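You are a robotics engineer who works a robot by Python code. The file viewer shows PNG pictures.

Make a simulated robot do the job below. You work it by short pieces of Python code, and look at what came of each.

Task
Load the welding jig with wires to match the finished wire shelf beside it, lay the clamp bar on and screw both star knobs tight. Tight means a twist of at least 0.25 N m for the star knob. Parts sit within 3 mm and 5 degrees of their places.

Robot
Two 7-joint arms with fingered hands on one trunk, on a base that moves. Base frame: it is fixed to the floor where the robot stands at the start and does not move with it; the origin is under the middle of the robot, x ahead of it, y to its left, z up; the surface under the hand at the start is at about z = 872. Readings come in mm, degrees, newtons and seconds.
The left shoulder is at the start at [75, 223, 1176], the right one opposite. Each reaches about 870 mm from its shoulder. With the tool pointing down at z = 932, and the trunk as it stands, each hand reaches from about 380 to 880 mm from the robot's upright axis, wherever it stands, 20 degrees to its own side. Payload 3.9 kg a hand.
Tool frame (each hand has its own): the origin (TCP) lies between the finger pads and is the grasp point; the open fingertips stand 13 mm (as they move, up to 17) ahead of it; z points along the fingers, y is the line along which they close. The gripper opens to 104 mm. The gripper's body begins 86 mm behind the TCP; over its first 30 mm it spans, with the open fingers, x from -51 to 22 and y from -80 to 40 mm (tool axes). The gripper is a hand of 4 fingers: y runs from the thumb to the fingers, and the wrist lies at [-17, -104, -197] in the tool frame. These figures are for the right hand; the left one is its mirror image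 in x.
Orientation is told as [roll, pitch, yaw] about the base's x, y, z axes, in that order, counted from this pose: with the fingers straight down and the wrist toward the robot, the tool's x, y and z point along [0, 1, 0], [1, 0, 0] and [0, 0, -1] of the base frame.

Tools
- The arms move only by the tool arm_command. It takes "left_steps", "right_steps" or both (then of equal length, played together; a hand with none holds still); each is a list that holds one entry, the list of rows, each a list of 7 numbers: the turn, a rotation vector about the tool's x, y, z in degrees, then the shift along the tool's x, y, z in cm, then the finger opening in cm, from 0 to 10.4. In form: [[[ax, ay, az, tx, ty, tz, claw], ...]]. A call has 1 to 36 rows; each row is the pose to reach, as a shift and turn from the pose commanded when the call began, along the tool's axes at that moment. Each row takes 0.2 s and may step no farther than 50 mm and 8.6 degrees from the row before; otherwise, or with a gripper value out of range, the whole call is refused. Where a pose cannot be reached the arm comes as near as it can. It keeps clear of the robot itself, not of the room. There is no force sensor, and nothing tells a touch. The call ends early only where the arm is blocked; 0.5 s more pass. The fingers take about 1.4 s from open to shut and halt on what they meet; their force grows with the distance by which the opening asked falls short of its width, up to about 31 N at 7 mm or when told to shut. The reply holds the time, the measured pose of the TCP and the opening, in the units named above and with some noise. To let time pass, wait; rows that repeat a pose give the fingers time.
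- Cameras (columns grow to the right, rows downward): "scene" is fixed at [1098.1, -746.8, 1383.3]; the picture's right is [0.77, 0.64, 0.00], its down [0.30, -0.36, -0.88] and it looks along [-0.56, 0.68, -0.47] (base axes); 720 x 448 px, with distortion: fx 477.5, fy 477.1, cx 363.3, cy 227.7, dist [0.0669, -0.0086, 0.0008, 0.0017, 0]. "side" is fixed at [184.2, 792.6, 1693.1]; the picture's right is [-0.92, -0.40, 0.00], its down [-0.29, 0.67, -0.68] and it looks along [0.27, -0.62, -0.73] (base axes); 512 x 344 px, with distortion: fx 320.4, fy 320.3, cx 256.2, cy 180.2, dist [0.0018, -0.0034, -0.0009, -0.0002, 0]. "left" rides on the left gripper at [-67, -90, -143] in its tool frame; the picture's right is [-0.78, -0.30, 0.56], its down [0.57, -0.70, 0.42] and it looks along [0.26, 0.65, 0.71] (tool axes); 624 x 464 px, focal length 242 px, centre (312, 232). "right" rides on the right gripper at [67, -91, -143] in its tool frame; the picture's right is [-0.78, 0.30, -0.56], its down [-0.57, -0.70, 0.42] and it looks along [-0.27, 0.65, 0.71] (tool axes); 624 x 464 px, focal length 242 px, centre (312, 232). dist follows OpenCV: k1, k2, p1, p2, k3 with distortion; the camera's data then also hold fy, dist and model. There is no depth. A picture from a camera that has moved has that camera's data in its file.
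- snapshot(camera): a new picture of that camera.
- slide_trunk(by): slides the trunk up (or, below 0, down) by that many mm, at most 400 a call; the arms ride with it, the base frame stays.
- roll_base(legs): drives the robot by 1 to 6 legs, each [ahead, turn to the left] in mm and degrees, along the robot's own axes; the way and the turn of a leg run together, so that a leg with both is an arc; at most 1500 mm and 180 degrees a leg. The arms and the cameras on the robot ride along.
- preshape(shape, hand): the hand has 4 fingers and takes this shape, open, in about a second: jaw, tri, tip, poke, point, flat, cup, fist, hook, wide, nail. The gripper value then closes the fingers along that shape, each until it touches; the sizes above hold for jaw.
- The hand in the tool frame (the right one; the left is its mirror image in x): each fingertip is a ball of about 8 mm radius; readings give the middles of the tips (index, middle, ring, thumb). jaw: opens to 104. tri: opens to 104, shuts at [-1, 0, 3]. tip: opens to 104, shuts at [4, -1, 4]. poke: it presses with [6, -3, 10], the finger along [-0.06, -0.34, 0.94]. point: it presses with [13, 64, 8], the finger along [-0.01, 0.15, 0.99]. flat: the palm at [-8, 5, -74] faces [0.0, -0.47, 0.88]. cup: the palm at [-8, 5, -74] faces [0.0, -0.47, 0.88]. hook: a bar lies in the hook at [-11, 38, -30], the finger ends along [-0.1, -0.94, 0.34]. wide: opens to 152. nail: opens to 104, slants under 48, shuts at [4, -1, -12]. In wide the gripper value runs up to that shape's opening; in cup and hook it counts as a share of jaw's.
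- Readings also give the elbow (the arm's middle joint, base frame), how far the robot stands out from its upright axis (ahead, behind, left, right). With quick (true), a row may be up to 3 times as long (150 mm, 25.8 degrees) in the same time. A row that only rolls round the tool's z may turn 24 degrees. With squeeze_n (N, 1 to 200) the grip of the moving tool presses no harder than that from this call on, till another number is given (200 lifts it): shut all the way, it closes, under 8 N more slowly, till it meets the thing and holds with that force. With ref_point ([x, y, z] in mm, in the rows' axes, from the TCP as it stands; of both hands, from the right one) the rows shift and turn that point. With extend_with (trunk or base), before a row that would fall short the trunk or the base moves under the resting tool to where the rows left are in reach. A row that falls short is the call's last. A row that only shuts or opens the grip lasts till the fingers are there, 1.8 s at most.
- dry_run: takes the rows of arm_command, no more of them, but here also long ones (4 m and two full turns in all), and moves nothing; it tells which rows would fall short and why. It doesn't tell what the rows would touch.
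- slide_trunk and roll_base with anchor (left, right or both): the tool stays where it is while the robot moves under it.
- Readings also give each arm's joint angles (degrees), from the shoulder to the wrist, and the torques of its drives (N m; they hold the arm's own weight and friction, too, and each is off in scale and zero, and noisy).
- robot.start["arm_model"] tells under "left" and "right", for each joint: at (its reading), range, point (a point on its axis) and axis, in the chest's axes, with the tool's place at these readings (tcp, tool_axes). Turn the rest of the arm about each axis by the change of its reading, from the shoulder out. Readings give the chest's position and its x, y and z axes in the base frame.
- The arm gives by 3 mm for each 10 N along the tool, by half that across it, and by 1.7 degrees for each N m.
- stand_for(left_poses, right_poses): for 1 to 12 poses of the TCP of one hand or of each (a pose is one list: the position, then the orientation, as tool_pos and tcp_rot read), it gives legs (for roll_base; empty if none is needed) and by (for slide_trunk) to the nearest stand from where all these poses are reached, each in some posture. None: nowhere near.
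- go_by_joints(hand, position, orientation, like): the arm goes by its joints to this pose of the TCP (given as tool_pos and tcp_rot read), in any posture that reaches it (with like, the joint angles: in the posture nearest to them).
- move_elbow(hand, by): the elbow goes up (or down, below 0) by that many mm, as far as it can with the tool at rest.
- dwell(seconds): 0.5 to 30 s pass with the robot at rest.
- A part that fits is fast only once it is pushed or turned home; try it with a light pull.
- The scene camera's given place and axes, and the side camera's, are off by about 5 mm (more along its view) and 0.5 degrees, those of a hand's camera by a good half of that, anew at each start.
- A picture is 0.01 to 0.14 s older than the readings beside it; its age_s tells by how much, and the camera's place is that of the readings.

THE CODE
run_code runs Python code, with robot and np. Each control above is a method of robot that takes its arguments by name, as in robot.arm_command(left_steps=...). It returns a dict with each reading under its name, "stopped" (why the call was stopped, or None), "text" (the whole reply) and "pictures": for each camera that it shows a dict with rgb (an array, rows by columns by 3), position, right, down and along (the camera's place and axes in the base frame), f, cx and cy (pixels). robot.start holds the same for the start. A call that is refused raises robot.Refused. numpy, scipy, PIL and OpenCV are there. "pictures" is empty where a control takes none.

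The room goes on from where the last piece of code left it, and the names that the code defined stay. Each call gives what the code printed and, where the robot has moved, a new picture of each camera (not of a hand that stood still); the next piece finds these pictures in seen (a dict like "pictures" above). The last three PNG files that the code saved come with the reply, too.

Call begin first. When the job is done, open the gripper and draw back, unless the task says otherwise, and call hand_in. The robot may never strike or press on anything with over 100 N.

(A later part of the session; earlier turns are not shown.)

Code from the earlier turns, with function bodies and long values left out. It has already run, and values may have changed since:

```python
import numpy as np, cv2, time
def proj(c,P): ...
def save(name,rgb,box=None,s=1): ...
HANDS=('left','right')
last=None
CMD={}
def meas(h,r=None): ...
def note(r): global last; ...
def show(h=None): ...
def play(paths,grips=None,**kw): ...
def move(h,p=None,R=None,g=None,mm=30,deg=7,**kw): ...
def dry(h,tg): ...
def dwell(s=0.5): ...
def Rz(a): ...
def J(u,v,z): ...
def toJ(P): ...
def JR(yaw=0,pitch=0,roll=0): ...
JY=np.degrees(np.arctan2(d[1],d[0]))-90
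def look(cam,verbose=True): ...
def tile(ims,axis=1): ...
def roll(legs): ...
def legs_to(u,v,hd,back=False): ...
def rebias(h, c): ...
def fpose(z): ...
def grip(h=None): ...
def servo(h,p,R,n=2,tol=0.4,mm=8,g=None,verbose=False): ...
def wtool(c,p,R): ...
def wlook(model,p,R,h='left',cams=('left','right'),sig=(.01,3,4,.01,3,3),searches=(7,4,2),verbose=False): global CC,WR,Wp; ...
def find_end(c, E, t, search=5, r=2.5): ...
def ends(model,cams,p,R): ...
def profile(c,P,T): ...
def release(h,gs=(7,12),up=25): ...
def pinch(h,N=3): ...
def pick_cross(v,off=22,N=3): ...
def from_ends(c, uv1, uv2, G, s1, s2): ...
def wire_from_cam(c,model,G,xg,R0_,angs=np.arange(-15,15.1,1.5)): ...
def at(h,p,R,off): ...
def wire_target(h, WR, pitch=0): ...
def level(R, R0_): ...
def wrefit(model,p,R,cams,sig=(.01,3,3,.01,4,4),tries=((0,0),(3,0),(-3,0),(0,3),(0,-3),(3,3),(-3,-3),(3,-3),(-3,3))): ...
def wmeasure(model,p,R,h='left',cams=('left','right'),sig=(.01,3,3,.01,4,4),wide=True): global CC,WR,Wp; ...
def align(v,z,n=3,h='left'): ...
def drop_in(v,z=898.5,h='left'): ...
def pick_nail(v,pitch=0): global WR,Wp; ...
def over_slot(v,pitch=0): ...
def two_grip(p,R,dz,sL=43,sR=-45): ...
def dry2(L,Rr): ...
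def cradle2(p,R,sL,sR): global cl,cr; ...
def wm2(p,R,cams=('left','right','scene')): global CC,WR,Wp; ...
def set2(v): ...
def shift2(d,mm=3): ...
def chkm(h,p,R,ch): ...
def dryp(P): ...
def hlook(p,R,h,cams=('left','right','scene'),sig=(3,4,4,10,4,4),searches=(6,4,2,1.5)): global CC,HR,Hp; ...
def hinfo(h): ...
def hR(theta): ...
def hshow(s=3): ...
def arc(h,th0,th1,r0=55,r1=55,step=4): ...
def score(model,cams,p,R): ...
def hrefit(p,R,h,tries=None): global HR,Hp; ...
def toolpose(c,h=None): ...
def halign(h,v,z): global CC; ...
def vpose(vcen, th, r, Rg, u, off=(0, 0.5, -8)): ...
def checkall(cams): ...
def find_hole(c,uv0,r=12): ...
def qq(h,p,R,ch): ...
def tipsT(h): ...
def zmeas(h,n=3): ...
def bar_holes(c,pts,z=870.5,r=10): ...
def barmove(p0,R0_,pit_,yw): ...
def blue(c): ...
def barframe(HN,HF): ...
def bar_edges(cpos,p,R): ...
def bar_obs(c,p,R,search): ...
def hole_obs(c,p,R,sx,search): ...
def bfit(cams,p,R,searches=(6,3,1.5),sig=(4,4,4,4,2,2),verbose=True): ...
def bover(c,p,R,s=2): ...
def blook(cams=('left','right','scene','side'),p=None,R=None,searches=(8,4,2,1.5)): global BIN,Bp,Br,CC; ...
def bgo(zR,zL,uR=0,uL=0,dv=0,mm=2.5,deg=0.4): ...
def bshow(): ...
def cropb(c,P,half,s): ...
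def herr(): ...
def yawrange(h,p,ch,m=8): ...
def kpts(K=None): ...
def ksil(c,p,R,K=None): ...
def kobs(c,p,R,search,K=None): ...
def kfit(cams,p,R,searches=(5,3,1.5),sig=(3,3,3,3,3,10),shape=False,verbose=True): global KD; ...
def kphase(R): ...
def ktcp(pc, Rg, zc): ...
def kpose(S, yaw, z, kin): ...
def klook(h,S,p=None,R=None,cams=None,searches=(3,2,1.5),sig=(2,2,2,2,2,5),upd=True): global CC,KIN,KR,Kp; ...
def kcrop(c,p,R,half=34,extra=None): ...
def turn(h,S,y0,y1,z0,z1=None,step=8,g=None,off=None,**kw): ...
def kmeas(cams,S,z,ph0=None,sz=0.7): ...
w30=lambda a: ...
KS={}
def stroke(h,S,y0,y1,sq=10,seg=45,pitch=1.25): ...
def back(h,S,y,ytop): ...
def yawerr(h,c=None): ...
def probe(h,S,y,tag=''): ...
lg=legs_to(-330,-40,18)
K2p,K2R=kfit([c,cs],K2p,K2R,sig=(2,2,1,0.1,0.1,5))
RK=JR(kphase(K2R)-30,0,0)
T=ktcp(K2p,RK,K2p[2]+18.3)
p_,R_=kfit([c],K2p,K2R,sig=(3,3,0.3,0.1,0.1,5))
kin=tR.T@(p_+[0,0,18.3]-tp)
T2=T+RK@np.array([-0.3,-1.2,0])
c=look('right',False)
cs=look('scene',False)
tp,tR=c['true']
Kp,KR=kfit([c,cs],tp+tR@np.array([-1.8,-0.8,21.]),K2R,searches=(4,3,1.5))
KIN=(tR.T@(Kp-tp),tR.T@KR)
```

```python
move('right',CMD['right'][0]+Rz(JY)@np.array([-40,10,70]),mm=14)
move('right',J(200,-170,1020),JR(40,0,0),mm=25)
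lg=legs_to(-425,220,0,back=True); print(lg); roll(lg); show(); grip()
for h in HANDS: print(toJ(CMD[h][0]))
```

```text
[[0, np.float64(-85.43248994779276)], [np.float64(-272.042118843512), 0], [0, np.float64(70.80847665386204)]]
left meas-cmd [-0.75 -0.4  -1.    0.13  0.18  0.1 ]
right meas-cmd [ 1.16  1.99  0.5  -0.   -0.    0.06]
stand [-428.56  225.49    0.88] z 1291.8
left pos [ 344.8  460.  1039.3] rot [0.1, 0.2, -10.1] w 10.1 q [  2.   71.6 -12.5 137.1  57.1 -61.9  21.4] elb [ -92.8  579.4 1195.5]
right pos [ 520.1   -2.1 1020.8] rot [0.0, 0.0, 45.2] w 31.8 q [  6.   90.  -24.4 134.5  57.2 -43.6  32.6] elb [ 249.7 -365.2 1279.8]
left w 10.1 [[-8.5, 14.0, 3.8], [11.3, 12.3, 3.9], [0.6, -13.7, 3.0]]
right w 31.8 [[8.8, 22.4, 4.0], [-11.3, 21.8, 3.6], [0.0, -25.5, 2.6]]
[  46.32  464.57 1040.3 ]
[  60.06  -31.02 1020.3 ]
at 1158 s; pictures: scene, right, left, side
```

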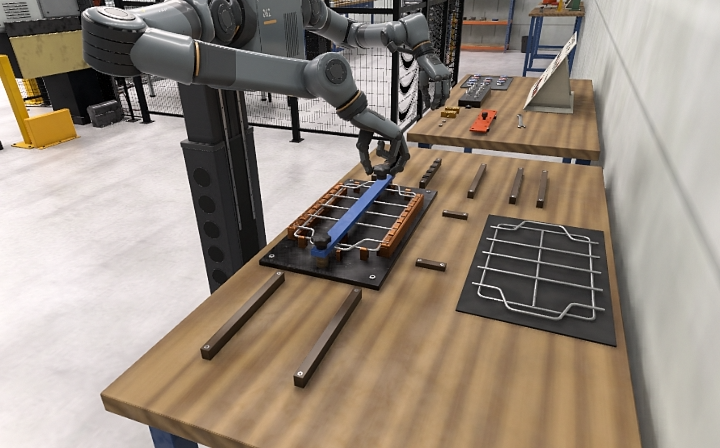

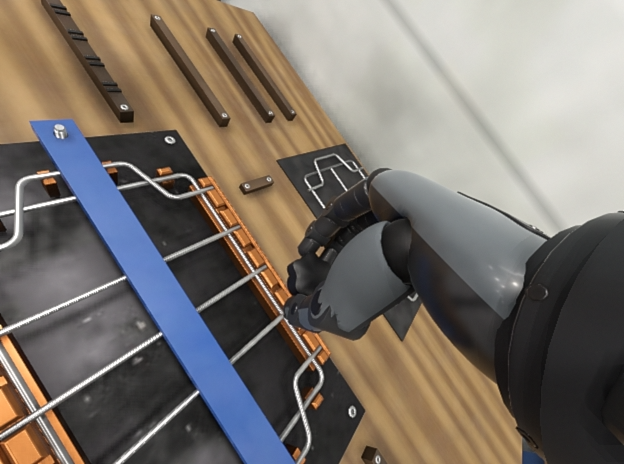

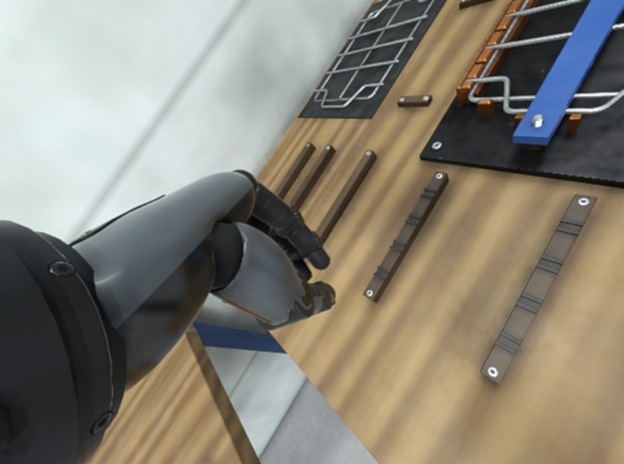

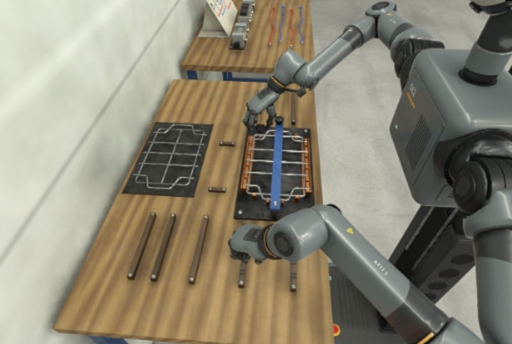

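```python
S2=J(0,205,920)
OL=(J(60,395,965),JR(-100,-35,0))
tg=[kpose(S2,40,975,KIN),kpose(S2,40,918,KIN)]+[kpose(S2,y,916,KIN) for y in (10,-20,-35,0,40,80,120,150)]
print(dry('left',[(J(60,430,1010),JR(-70,-15,0)),OL])); print(dry('right',tg))
move('left',J(60,430,1010),JR(-70,-15,0),mm=20); move('left',*OL,mm=15)
r=robot.move_elbow(hand='right',by=-180); note(r)
move('right',J(40,120,1005),JR(40,0,0),mm=20); dwell(0.6)
CC={k:look(k) for k in ('right','left')}; CC['side']=look('side',False)
th=np.linspace(0,2*np.pi,16,endpoint=False); ex=np.vstack([S2+np.c_[rr*np.cos(th),rr*np.sin(th),0*th+dz] for rr,dz in ((3.2,0),(4,-8.5))])
def pcrop(c,P,half,ex):
    uv=proj(c,P); half=max(10,int(np.linalg.norm(proj(c,P+half*c['right'])-uv))); x0=int(round(uv[0]-half)); y0=int(round(uv[1]-half))
    im=np.pad(c['rgb'],((300,300),(300,300),(0,0)))[y0+300:y0+300+2*half,x0+300:x0+300+2*half]; s=500/(2*half); im=cv2.resize(im,(500,500),interpolation=cv2.INTER_CUBIC)
    for q in proj(c,ex): cv2.circle(im,(int(round((q[0]-x0+.5)*s-.5)),int(round((q[1]-y0+.5)*s-.5))),1,(255,0,0),-1)
    return im
save('b.png',tile([pcrop(c,S2-[0,0,4],18,ex) for c in CC.values()])); show()
```

```text
every row is in reach
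left fingertips at the last pose, as now bent (base frame): [[374.0, 384.0, 969.0], [393.0, 388.0, 968.0], [404.0, 439.0, 1005.0], [378.0, 408.0, 954.0]]
every row is in reach
right fingertips at the last pose, as now bent (base frame): [[363.0, 194.0, 933.0], [366.0, 214.0, 933.0], [397.0, 227.0, 1002.0], [410.0, 194.0, 935.0]]
img 618 right screws ['C', 'D', 'r0', 'r1', 'r2', 'r3', 'r4', 'r7', 'r8', 'r9', 's2', 's3'] corr [ 1.06  0.29  0.64  0.03  0.01 -0.  ] true-cmd(J) [1.65 0.15 0.09] [0.18 0.04 0.01]
img 619 left screws ['D', 'r1', 'r2', 'r3', 'r4'] corr [ 0.72  1.98 -1.45 -0.09 -0.02  0.04] true-cmd(J) [-1.96  0.44 -0.95] [-0.05 -0.11 -0.08]
left pos [378.3 396.8 965.5] rot [0.2, -34.9, -81.4] w 10.1 q [ 20.9  44.5 -16.4  87.8 119.6 -86.9 -82.4] elb [  20.1  532.6 1104.6]
right pos [ 452.   133.1 1003.9] rot [0.2, -0.1, 58.9] w 31.4 q [ 10.9  42.9 -28.8 134.6  37.2 -76.9  15.6] elb [ 251.6 -251.9 1079.3]
at 1166 s; pictures: scene, right, left, side, b.png
```

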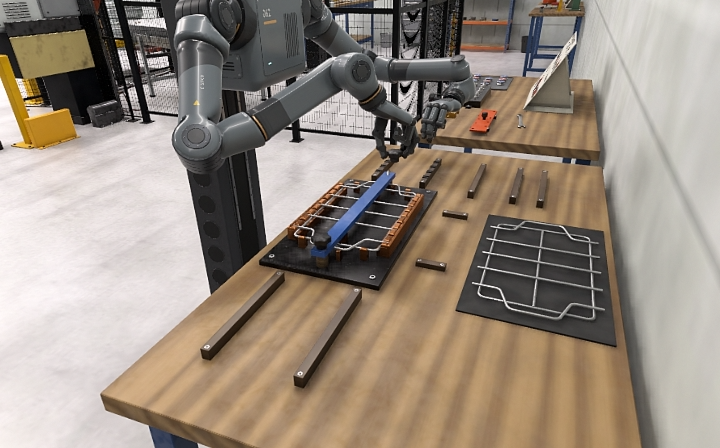

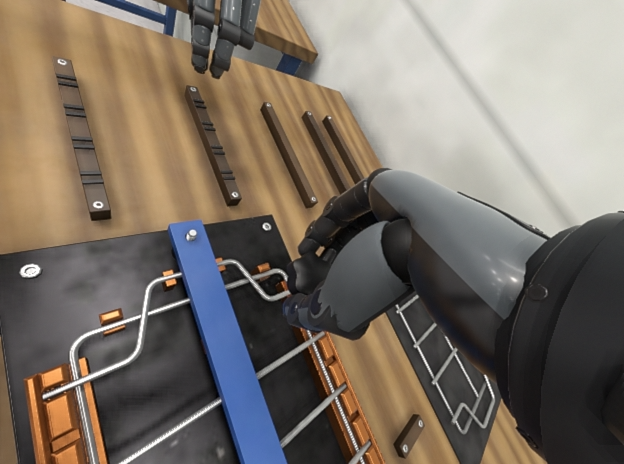

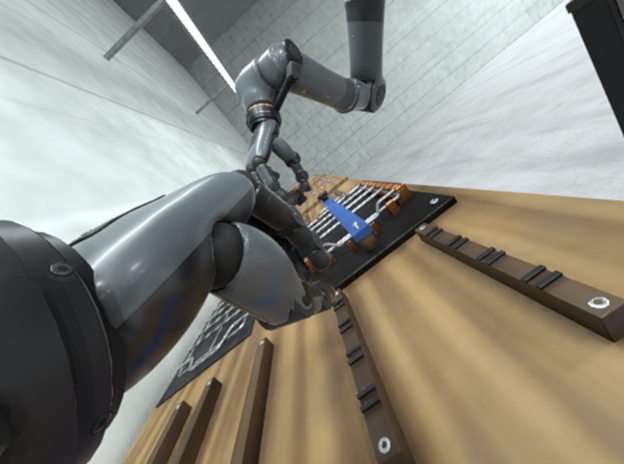

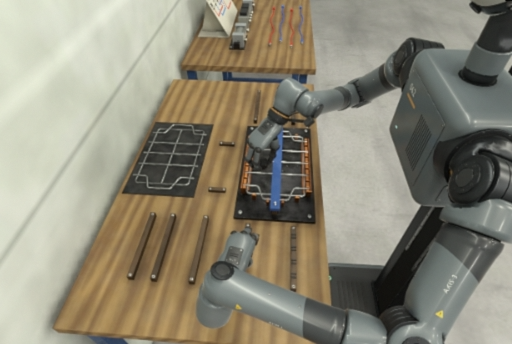

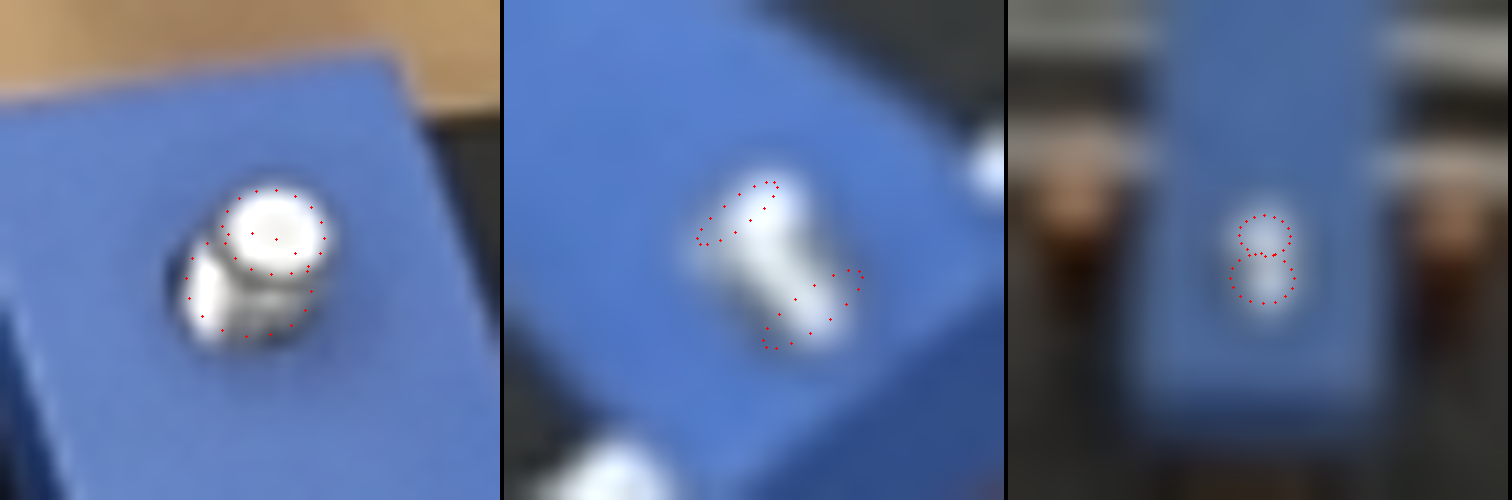

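```python
rebias('right',CC['right'])
move('right',*kpose(S2,45,950,KIN),mm=15)
c=look('right',False); rebias('right',c)
c=servo('right',*kpose(S2,45,927,KIN),n=2,mm=5)
klook('right',S2,cams=('right','left','side'),upd=False,sig=(1.5,1.5,1.5,1,1,5))
```

```text
servo right err J [-0.43 -0.15 -0.6 ] rot [-0.16  0.17 -0.01] screws 9
knob base [ -0.26 204.36 927.25] tilt [ 0.8 -0.1] phase 16.6 [(21, 0.0, 0.17), (31, -0.09, 0.26), (27, -0.31, 0.51)] 
  base in tool [-2.27 -0.01 20.32] axis [-0.01  0.   -1.  ] screws [9, 5, None] tcp [ -1.8  206.02 947.56]
at 1171 s; pictures: scene, right, side, a.png
```

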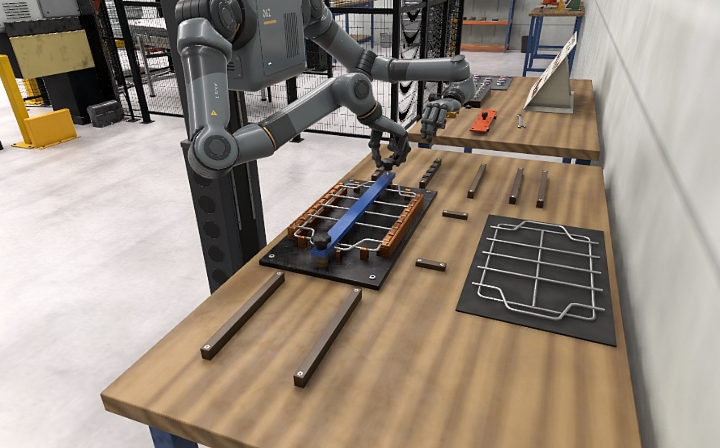

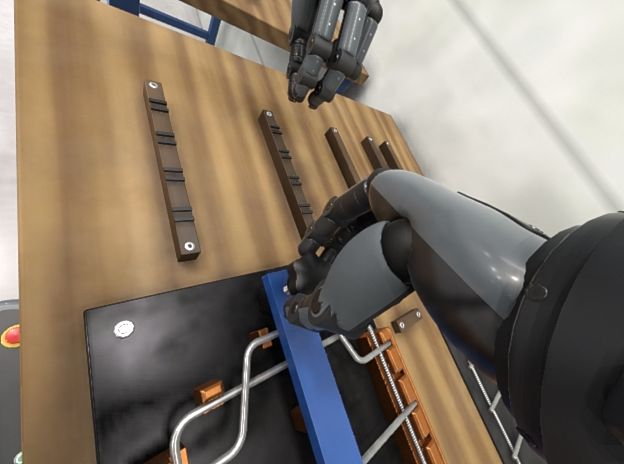

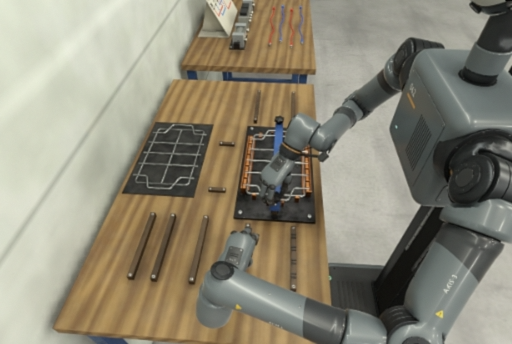

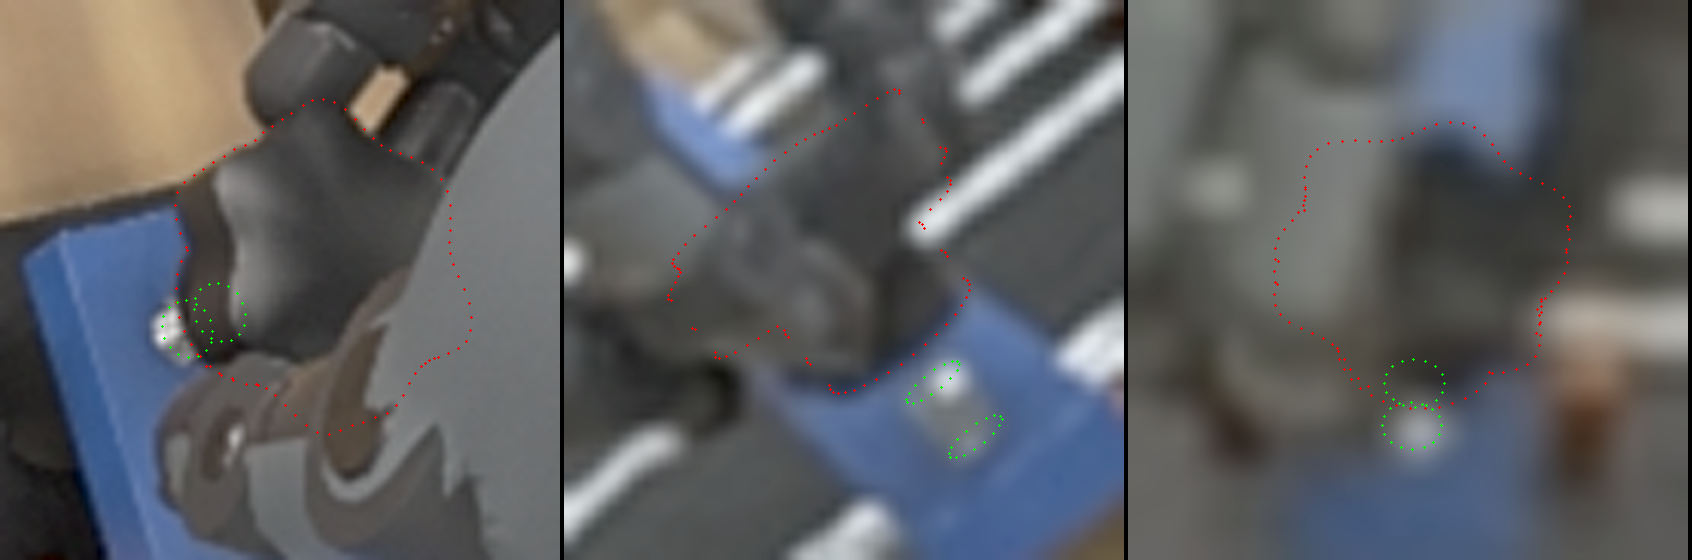

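```python
KIN=(np.array([-2.1,-0.2,20.6]),KIN[1])
rebias('right',CC['right'])
for z in (922,919.5,917.5,916,915):
    move('right',*kpose(S2,45,z,KIN),mm=2); dwell(0.6); print(z,np.round(last['right_joint torques'],2),last['right_gripper_width'])
    klook('right',S2,cams=('right','left','side'),upd=False,sig=(1.5,1.5,1.5,1,1,5))
    if Kp[2]-z>1.8: break
```

```text
922 [ 5.11 -0.06  6.21  9.34 -0.92  0.85  0.19] 30.3
knob base [  0.14 204.6  923.14] tilt [1.  0.2] phase 16.4 [(23, 0.01, 0.16), (22, -0.52, 0.55), (27, -0.21, 0.58)] 
  base in tool [-2.25 -0.56 19.95] axis [-0.01  0.02 -1.  ] screws [8, 5, None] tcp [ -1.06 206.52 943.1 ]
919.5 [ 5.25 -0.24  5.95  8.95 -0.86  0.82  0.11] 30.3
knob base [  0.42 204.82 920.61] tilt [ 0.6 -0.2] phase 17.0 [(25, -0.08, 0.13), (24, -0.25, 0.42), (28, -0.13, 0.44)] 
  base in tool [-2.48  0.11 20.46] axis [-0.01  0.01 -1.  ] screws [7, 5, None] tcp [ -1.42 206.42 941.08]
917.5 [ 4.85  0.27  6.15  9.09 -0.97  0.9   0.06] 30.3
knob base [  0.37 204.8  917.88] tilt [ 0.2 -0.4] phase 16.2 [(23, -0.1, 0.19), (30, 0.1, 0.42), (29, -0.11, 0.44)] 
  base in tool [-2.67  0.17 20.8 ] axis [-0. -0. -1.] screws [8, 5, None] tcp [ -1.62 206.5  938.69]
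916 [ 5.01  0.16  6.3   8.94 -1.15  0.95  0.05] 30.3
knob base [ -0.47 204.87 917.41] tilt [0.1 0. ] phase 16.7 [(23, -0.03, 0.12), (23, 0.05, 0.4), (28, -0.07, 0.45)] 
  base in tool [-2.37 -0.31 20.15] axis [ 0.  0. -1.] screws [8, 5, None] tcp [ -1.91 206.7  937.57]
915 [ 4.52  0.42  5.36  7.89 -0.85  0.92  0.08] 30.8
knob base [ -0.76 204.81 917.56] tilt [ 0.4 -0. ] phase 16.9 [(25, -0.07, 0.1), (23, 0.06, 0.42), (27, -0.12, 0.33)] 
  base in tool [-2.3  -0.31 19.54] axis [-0.    0.01 -1.  ] screws [8, 5, None] tcp [ -2.17 206.59 937.11]
at 1178 s; pictures: scene, right, side, a.png
```

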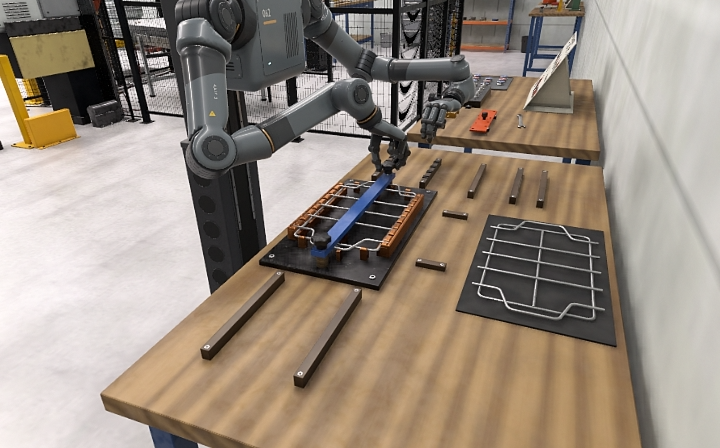

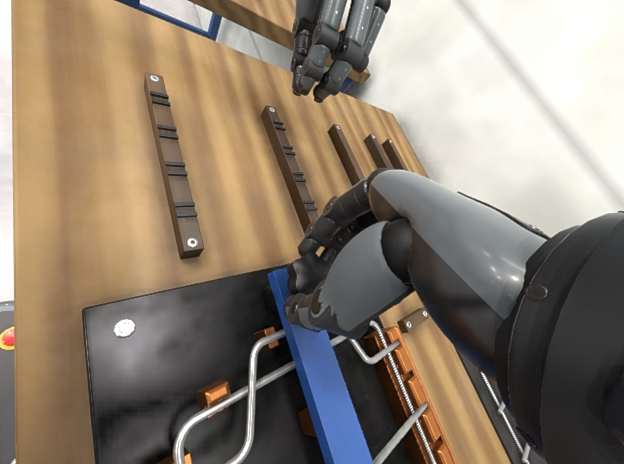

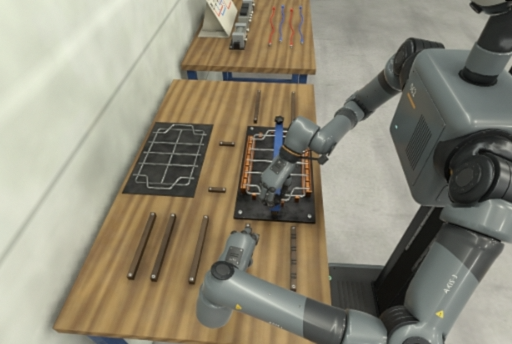

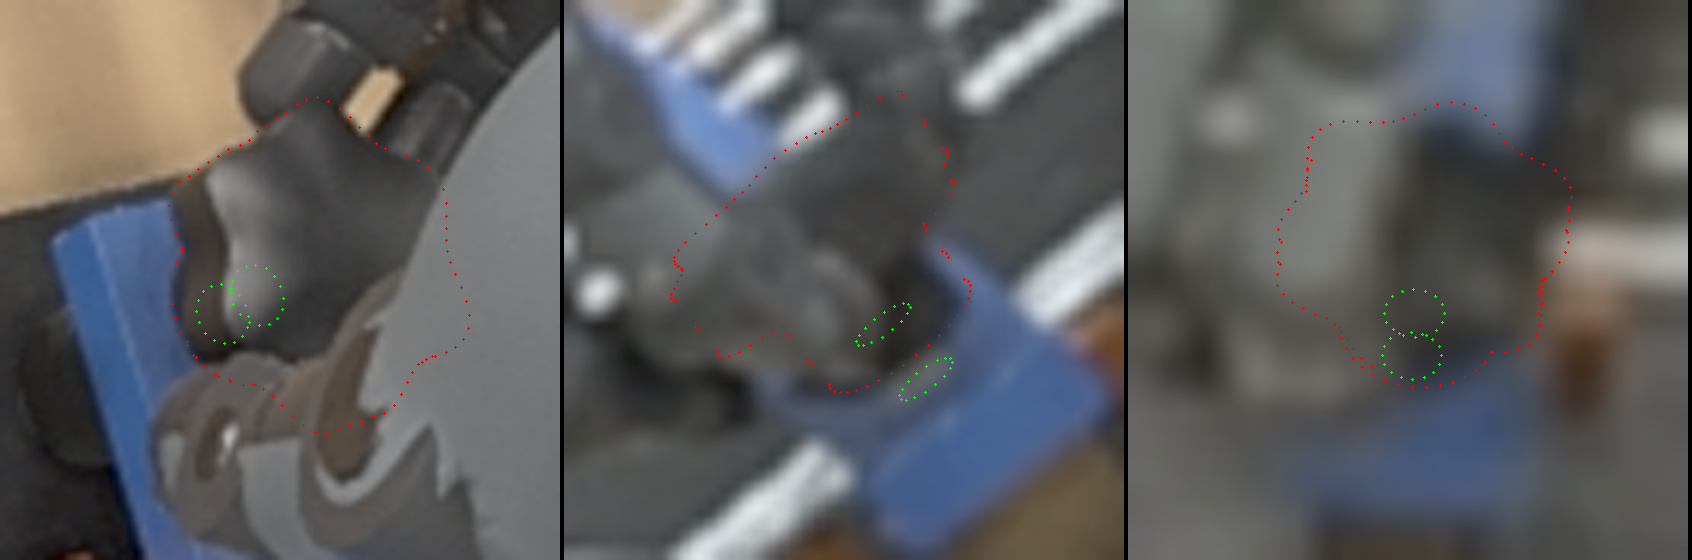

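```python
turn('right',S2,45,-35,915.6,915.3,step=6); dwell(0.6)
print(np.round(last['right_joint torques'],2),last['right_gripper_width'],np.round(last['right_joint angles']))
klook('right',S2,cams=('right','left','side'),upd=False,sig=(1.5,1.5,1.5,1,1,5))
a=CC['left']; r0=CC['right']; z0=meas('right')[0][2]
move('right',*kpose(S2,-35,920.5,KIN),mm=1.5); dwell(0.8)
b=look('left',False); r1=look('right',False); print(z0,meas('right')[0][2],toJ(r0['true'][0]),toJ(r1['true'][0]),np.round(last['right_joint torques'],2))
move('right',*kpose(S2,-35,916.2,KIN),mm=1.5); dwell(0.5)
save('b.png',tile([kcrop(c,J(0,205,917),KR,42) for c in (a,b)]+[kcrop(r1,J(0,205,917),KR,42)]))
```

```text
[ 4.01 -4.25  0.26  9.14 -1.04  0.26  0.15] 31.8 [   5.    2.  -52.  110.  -34. -107.   78.]
knob base [  0.47 206.13 917.59] tilt [-0.1  0.6] phase 56.3 [(10, -0.08, 0.27), (43, 0.05, 0.36), (16, 0.04, 0.08)] 
  base in tool [-1.9   0.35 18.83] axis [ 0.01 -0.01 -1.  ] screws [9, 5, None] tcp [  1.28 207.8  936.43]
936.6 940.3 [  1.28 207.8  936.43] [  1.42 207.56 939.77] [ 6.15 -5.55  0.97 12.56 -2.47  0.27  0.21]
at 1185 s; pictures: scene, right, side, a.png, b.png
```

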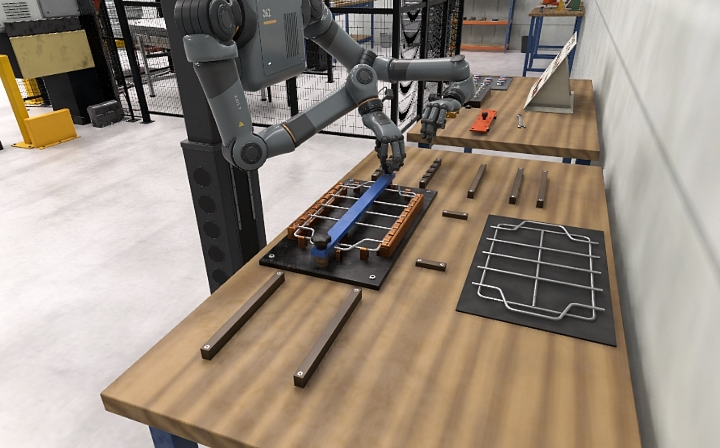

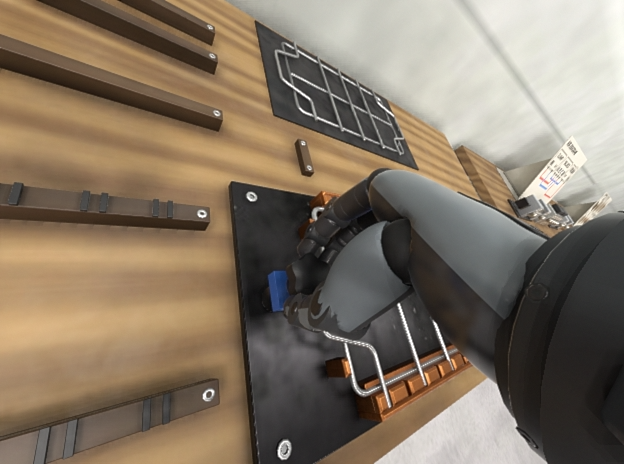

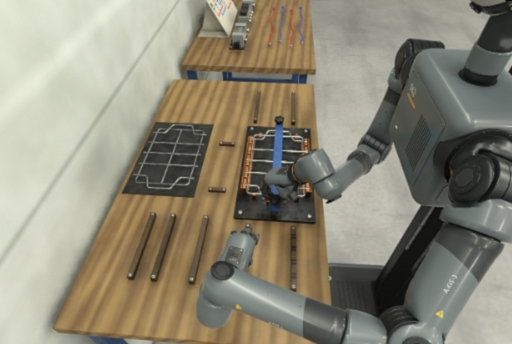

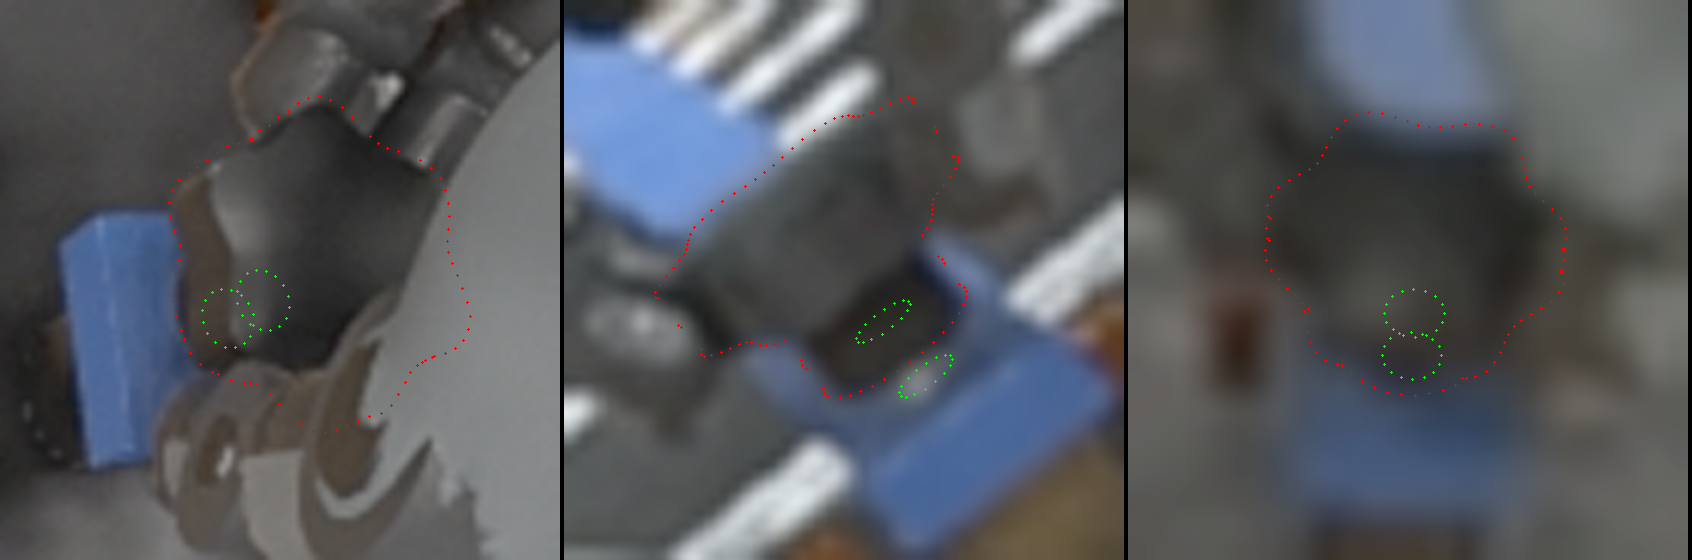

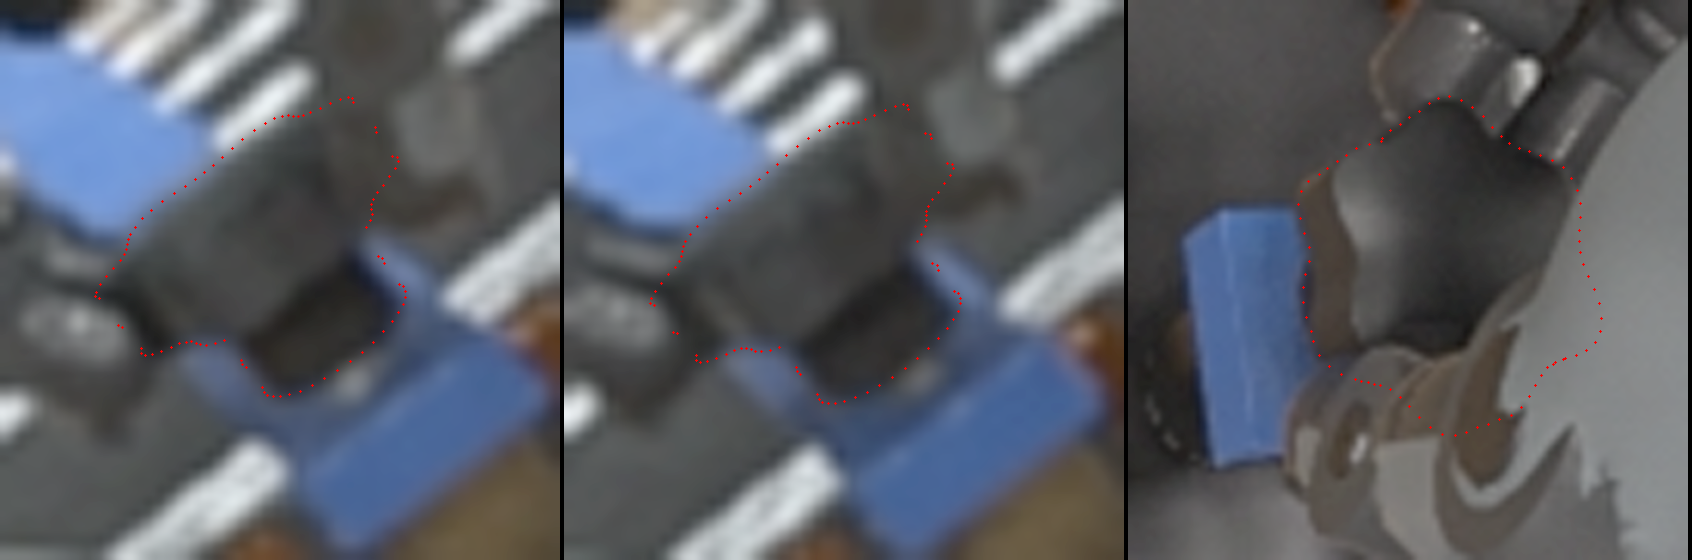

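```python
KS1=dict(KS['right']); KS['right']=dict(z=916.9,ph=56.3,turned=80)
def back(h,S,y,ytop,third='side'):
    st_=KS[h]; o=[k for k in HANDS if k!=h][0]
    play({h:[CMD[h]]*4},{h:56}); dwell(0.5)
    cams=[look(h,False),look(o,False),look(third,False)]
    ph,z,sc_=kmeas(cams,S,st_['z'],st_['ph'],sz=1.5); print('  open: phase %.1f z %.2f (%.0f) est %.2f turned %.0f'%(ph,z,sc_,st_['z'],st_['turned']),'hand err',(cams[0]['true'][0]-CMD[h][0])@Rz(JY))
    st_['ph']=ph; st_['z']=0.5*(z+st_['z']); st_['cams']=cams
    y0=ytop+w30(ph-30-ytop)
    if y0!=y: turn(h,S,y,y0,st_['z'],step=8.4)
    return y0
KIN=(np.array([-1.8,-0.7,20.8]),KIN[1])
y=back('right',S2,-35,135); pics=[KS['right']['cams']]
c=look('right'); 
for i in range(3):
    y,ok=stroke('right',S2,y,max(y-180,-30),pitch=1.4)
    if not ok: break
    y=back('right',S2,y,135); pics.append(KS['right']['cams'])
save('a.png',tile([kcrop(p[1],J(0,205,917),Rz(JY+56),42)[100:,50:510] for p in pics])); show()
```

```text
open: phase 40.5 z 917.56 (58) est 916.90 turned 80 hand err [0.5  1.35 1.21]
img 650 right screws ['C', 'D', 'r0', 'r1', 'r9'] corr [-0.61  0.47 -0.14  0.19  0.01 -0.06] true-cmd(J) [-0.29  0.9   0.3 ] [ 0.42 -0.12  0.25]
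['y85 slip+17(18) lag+0.2 w28.5']
left pos [378.7 398.5 966. ] rot [0.2, -35.0, -81.4] w 10.1 q [ 20.9  44.5 -16.5  87.7 119.6 -86.9 -82.5] elb [  20.8  531.  1105.9]
right pos [384.7 200.6 939.1] rot [0.0, -0.2, 104.6] w 28.5 q [ 23.7  43.5 -44.8 123.8  62.6 -67.4 -23.2] elb [ 300.9 -225.3 1099.1]
at 1197 s; pictures: scene, right, side, a.png
```

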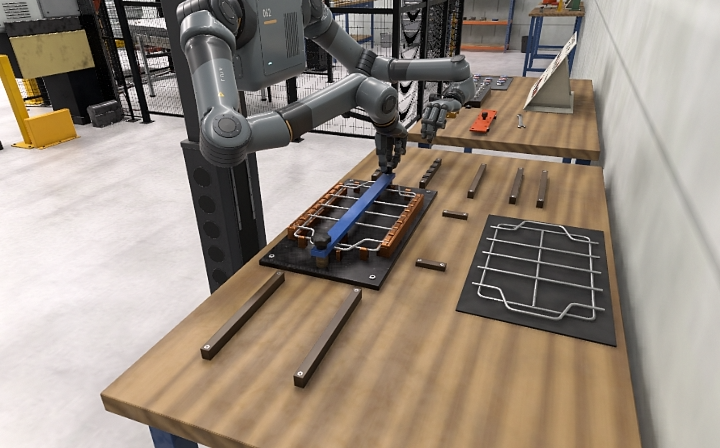

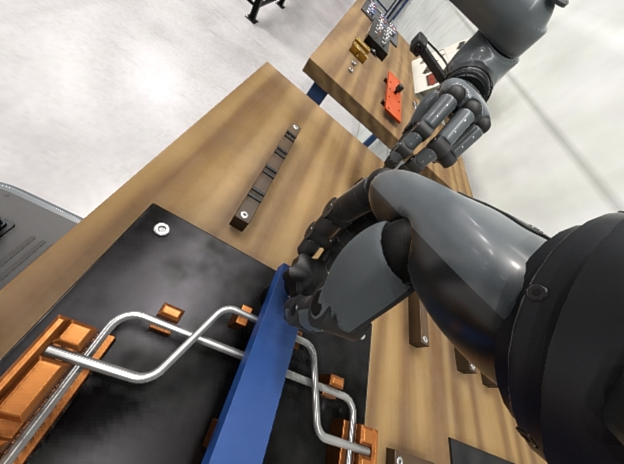

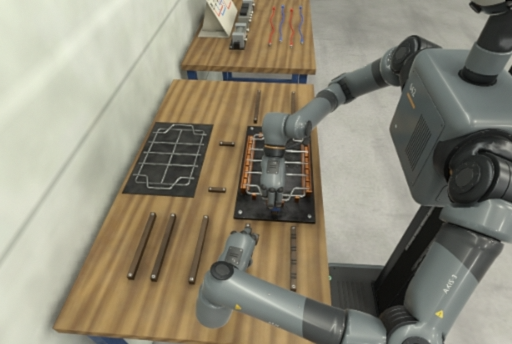

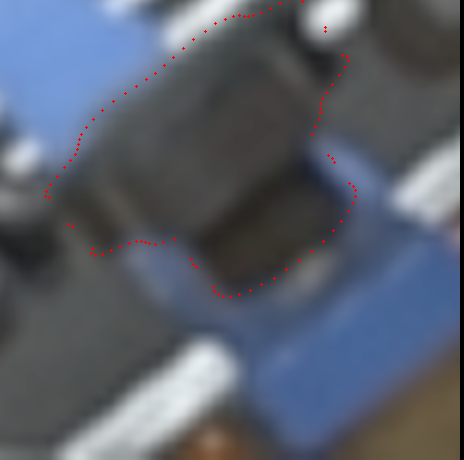

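```python
old=KS['right']['cams']; cS=look('right',False)
play({'right':[CMD['right']]*4},{'right':56}); dwell(0.5); c=look('right',False)
for cc_ in (old[0],cS,c): print(kmeas([cc_],S2,917,None))
ph=kmeas([c],S2,917,None)[0]
save('a.png',tile([kcrop(old[0],J(0,205,917),Rz(JY+56),36),kcrop(old[0],J(0,205,917),Rz(JY+40.5),36),kcrop(c,J(0,205,917),Rz(JY+ph),36)])); print(y,KS['right']['ph'])
```

```text
(np.float64(58.699124205215035), np.float64(916.5612165014967), np.float64(10.24454108625168))
(np.float64(12.72111628883058), np.float64(916.7619952824667), np.float64(18.987001461190133))
(np.float64(13.442298101797881), np.float64(916.6728632293639), np.float64(35.1876323727169))
85.47105237729772 12.946149407057721
at 1199 s; pictures: scene, right, side, a.png
```

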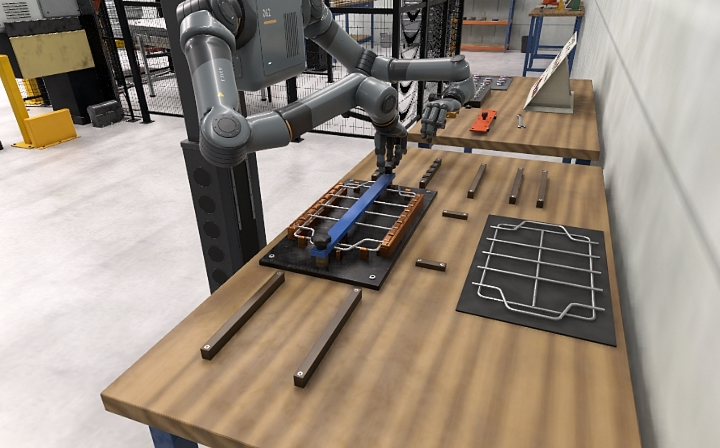

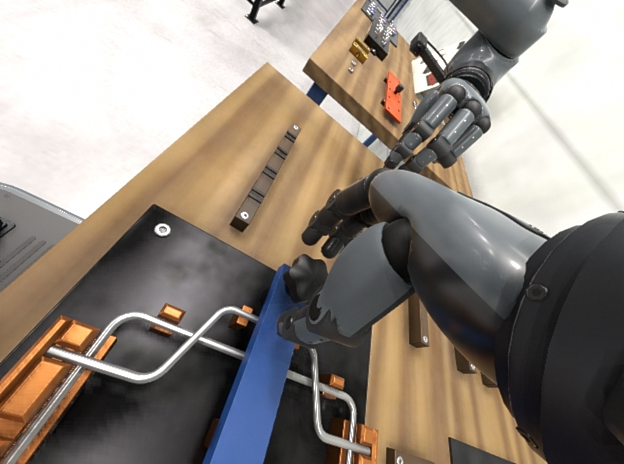

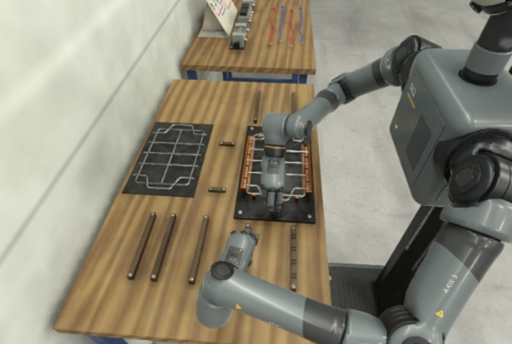

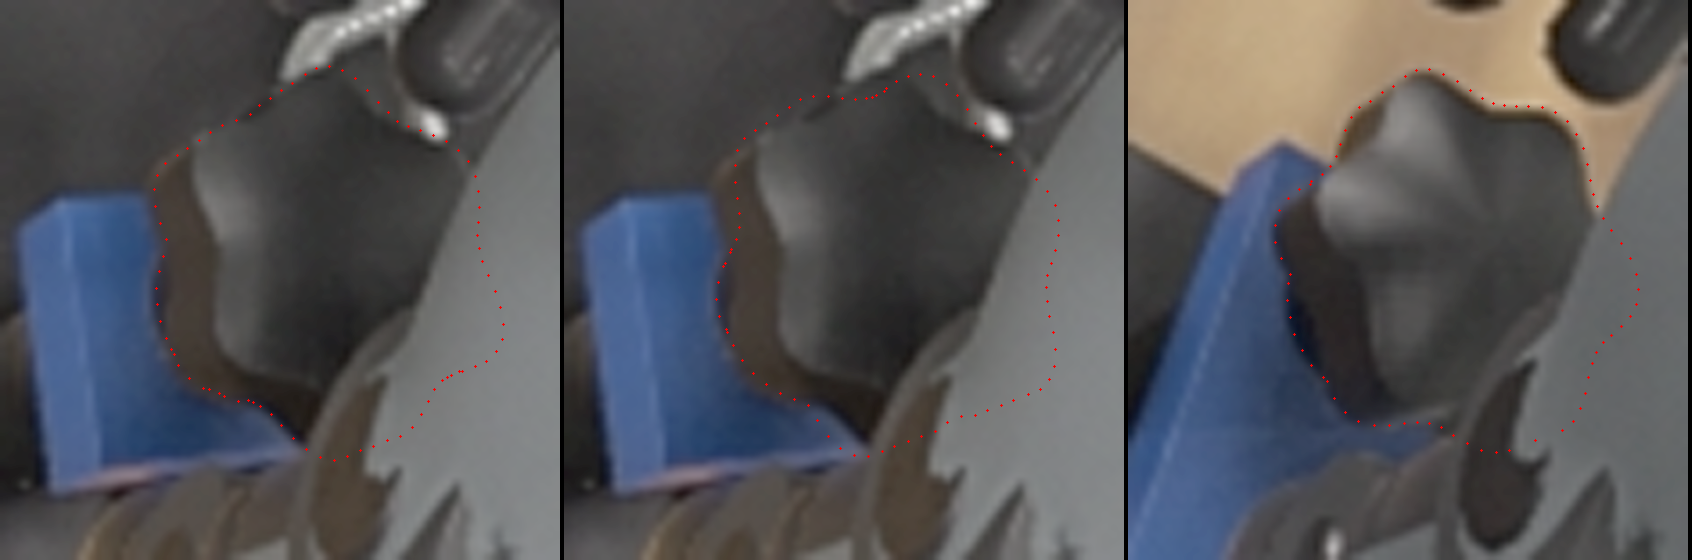

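```python
def back(h,S,y,ytop,third='side'):
    st_=KS[h]; o=[k for k in HANDS if k!=h][0]
    play({h:[CMD[h]]*4},{h:56})
    y0=ytop+w30(st_['ph']-30-ytop)
    if y0!=y: turn(h,S,y,y0,st_['z'],step=8.4)
    dwell(0.5); c=look(h,False); ph,z,sc_=kmeas([c],S,st_['z'],st_['ph'],sz=1.5)
    print('  open: phase %.1f (exp %.1f) z %.2f (%.0f) est %.2f turned %.0f'%(ph,st_['ph'],z,sc_,st_['z'],st_['turned']),'hand err',(c['true'][0]-CMD[h][0])@Rz(JY))
    st_['dslip']=w30(ph-st_['ph']); st_['ph']=ph; st_['z']=0.5*(z+st_['z']); st_['cams']=[c]
    y1=y0+w30(ph-30-y0)
    if abs(y1-y0)>1.5: turn(h,S,y0,y1,st_['z'])
    else: y1=y0
    return y1
def stroke(h,S,y0,y1,sq=10,seg=45,pitch=1.4):
    st_=KS[h]
    play({h:[CMD[h]]*5},{h:0},squeeze_n=sq); y=y0; out=[]
    while y>y1+1e-6:
        y2=max(y1,y-seg); dz=pitch*(y-y2)/360
        turn(h,S,y,y2,st_['z'],st_['z']-dz,step=7.6); dwell(0.5); c=look(h,False)
        ex=st_['ph']-(y-y2); ph,z,sc_=kmeas([c],S,st_['z']-dz,ex%60); slip=w30(ph-ex); good=sc_>12
        lag=yawerr(h)[0]
        out.append('y%.0f slip%+.0f(%.0f) lag%+.1f t7 %.2f'%(y2,slip,sc_,lag,last[h+'_joint torques'][6])); st_['z']-=dz; st_['ph']=ph if good else ex%60; st_['turned']+=y-y2-(slip if good else 0); y=y2
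        if good and abs(slip)>7: print(out); return y,False
    print(out); return y,True
KS['right'].update(ph=13.4,z=916.7,turned=125)
y=back('right',S2,y,140)
for i in range(5):
    y,ok=stroke('right',S2,y,max(y-180,-30))
    if not ok: break
    y=back('right',S2,y,140)
    if abs(KS['right']['dslip'])>7: break
cl=look('left',False); save('a.png',tile([kcrop(c,J(0,205,KS['right']['z']),Rz(JY+KS['right']['ph']),42) for c in (look('right',False),cl)])); show()
```

```text
open: phase 14.1 (exp 13.4) z 916.40 (17) est 916.70 turned 125 hand err [0.6  0.81 0.68]
['y118 slip+2(12) lag+0.0 t7 0.07', 'y73 slip+1(20) lag+0.1 t7 0.26', 'y28 slip+1(12) lag+0.2 t7 0.21', 'y-17 slip-1(12) lag+0.1 t7 0.20']
  open: phase 15.3 (exp 15.7) z 915.82 (17) est 915.85 turned 303 hand err [-0.31  0.52  1.02]
['y121 slip+1(12) lag-0.0 t7 0.09', 'y76 slip-1(19) lag+0.3 t7 0.19', 'y31 slip+3(12) lag+0.2 t7 0.30', 'y-14 slip+0(13) lag+0.1 t7 0.26']
  open: phase 19.3 (exp 18.0) z 915.00 (10) est 915.13 turned 481 hand err [0.57 0.72 0.59]
['y123 slip+1(11) lag+0.3 t7 0.09', 'y78 slip-0(18) lag+0.3 t7 0.18', 'y33 slip+0(13) lag-0.0 t7 0.14', 'y-12 slip+2(14) lag+0.1 t7 0.21']
  open: phase 20.8 (exp 20.9) z 914.29 (33) est 914.37 turned 659 hand err [ 0.33  0.77 -0.06]
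['y66 slip+1(19) lag+0.1 t7 0.11', 'y21 slip+1(13) lag-0.3 t7 0.12', 'y-24 slip+0(12) lag-0.1 t7 0.12', 'y-30 slip+0(11) lag-0.1 t7 0.09']
  open: phase 2.5 (exp 2.2) z 913.97 (22) est 913.78 turned 798 hand err [0.08 0.85 0.79]
['y107 slip+2(19) lag+0.4 t7 0.09', 'y62 slip-1(22) lag+0.1 t7 0.08', 'y17 slip+2(16) lag-0.1 t7 0.24', 'y-28 slip+0(12) lag-0.1 t7 0.17']
  open: phase 5.8 (exp 5.9) z 913.38 (17) est 913.18 turned 974 hand err [ 0.04  0.97 -0.28]
left pos [378.6 397.4 965.5] rot [0.1, -34.9, -81.5] w 10.1 q [ 20.9  44.5 -16.5  87.7 119.6 -86.9 -82.5] elb [  22.3  531.2 1107. ]
right pos [383.6 199.3 933.3] rot [-0.3, -0.1, 174.8] w 55.2 q [ 51.1  36.  -58.6  98.9  99.2 -92.4 -88.2] elb [ 384.9 -129.1 1160.5]
at 1290 s; pictures: scene, right, side, a.png
```

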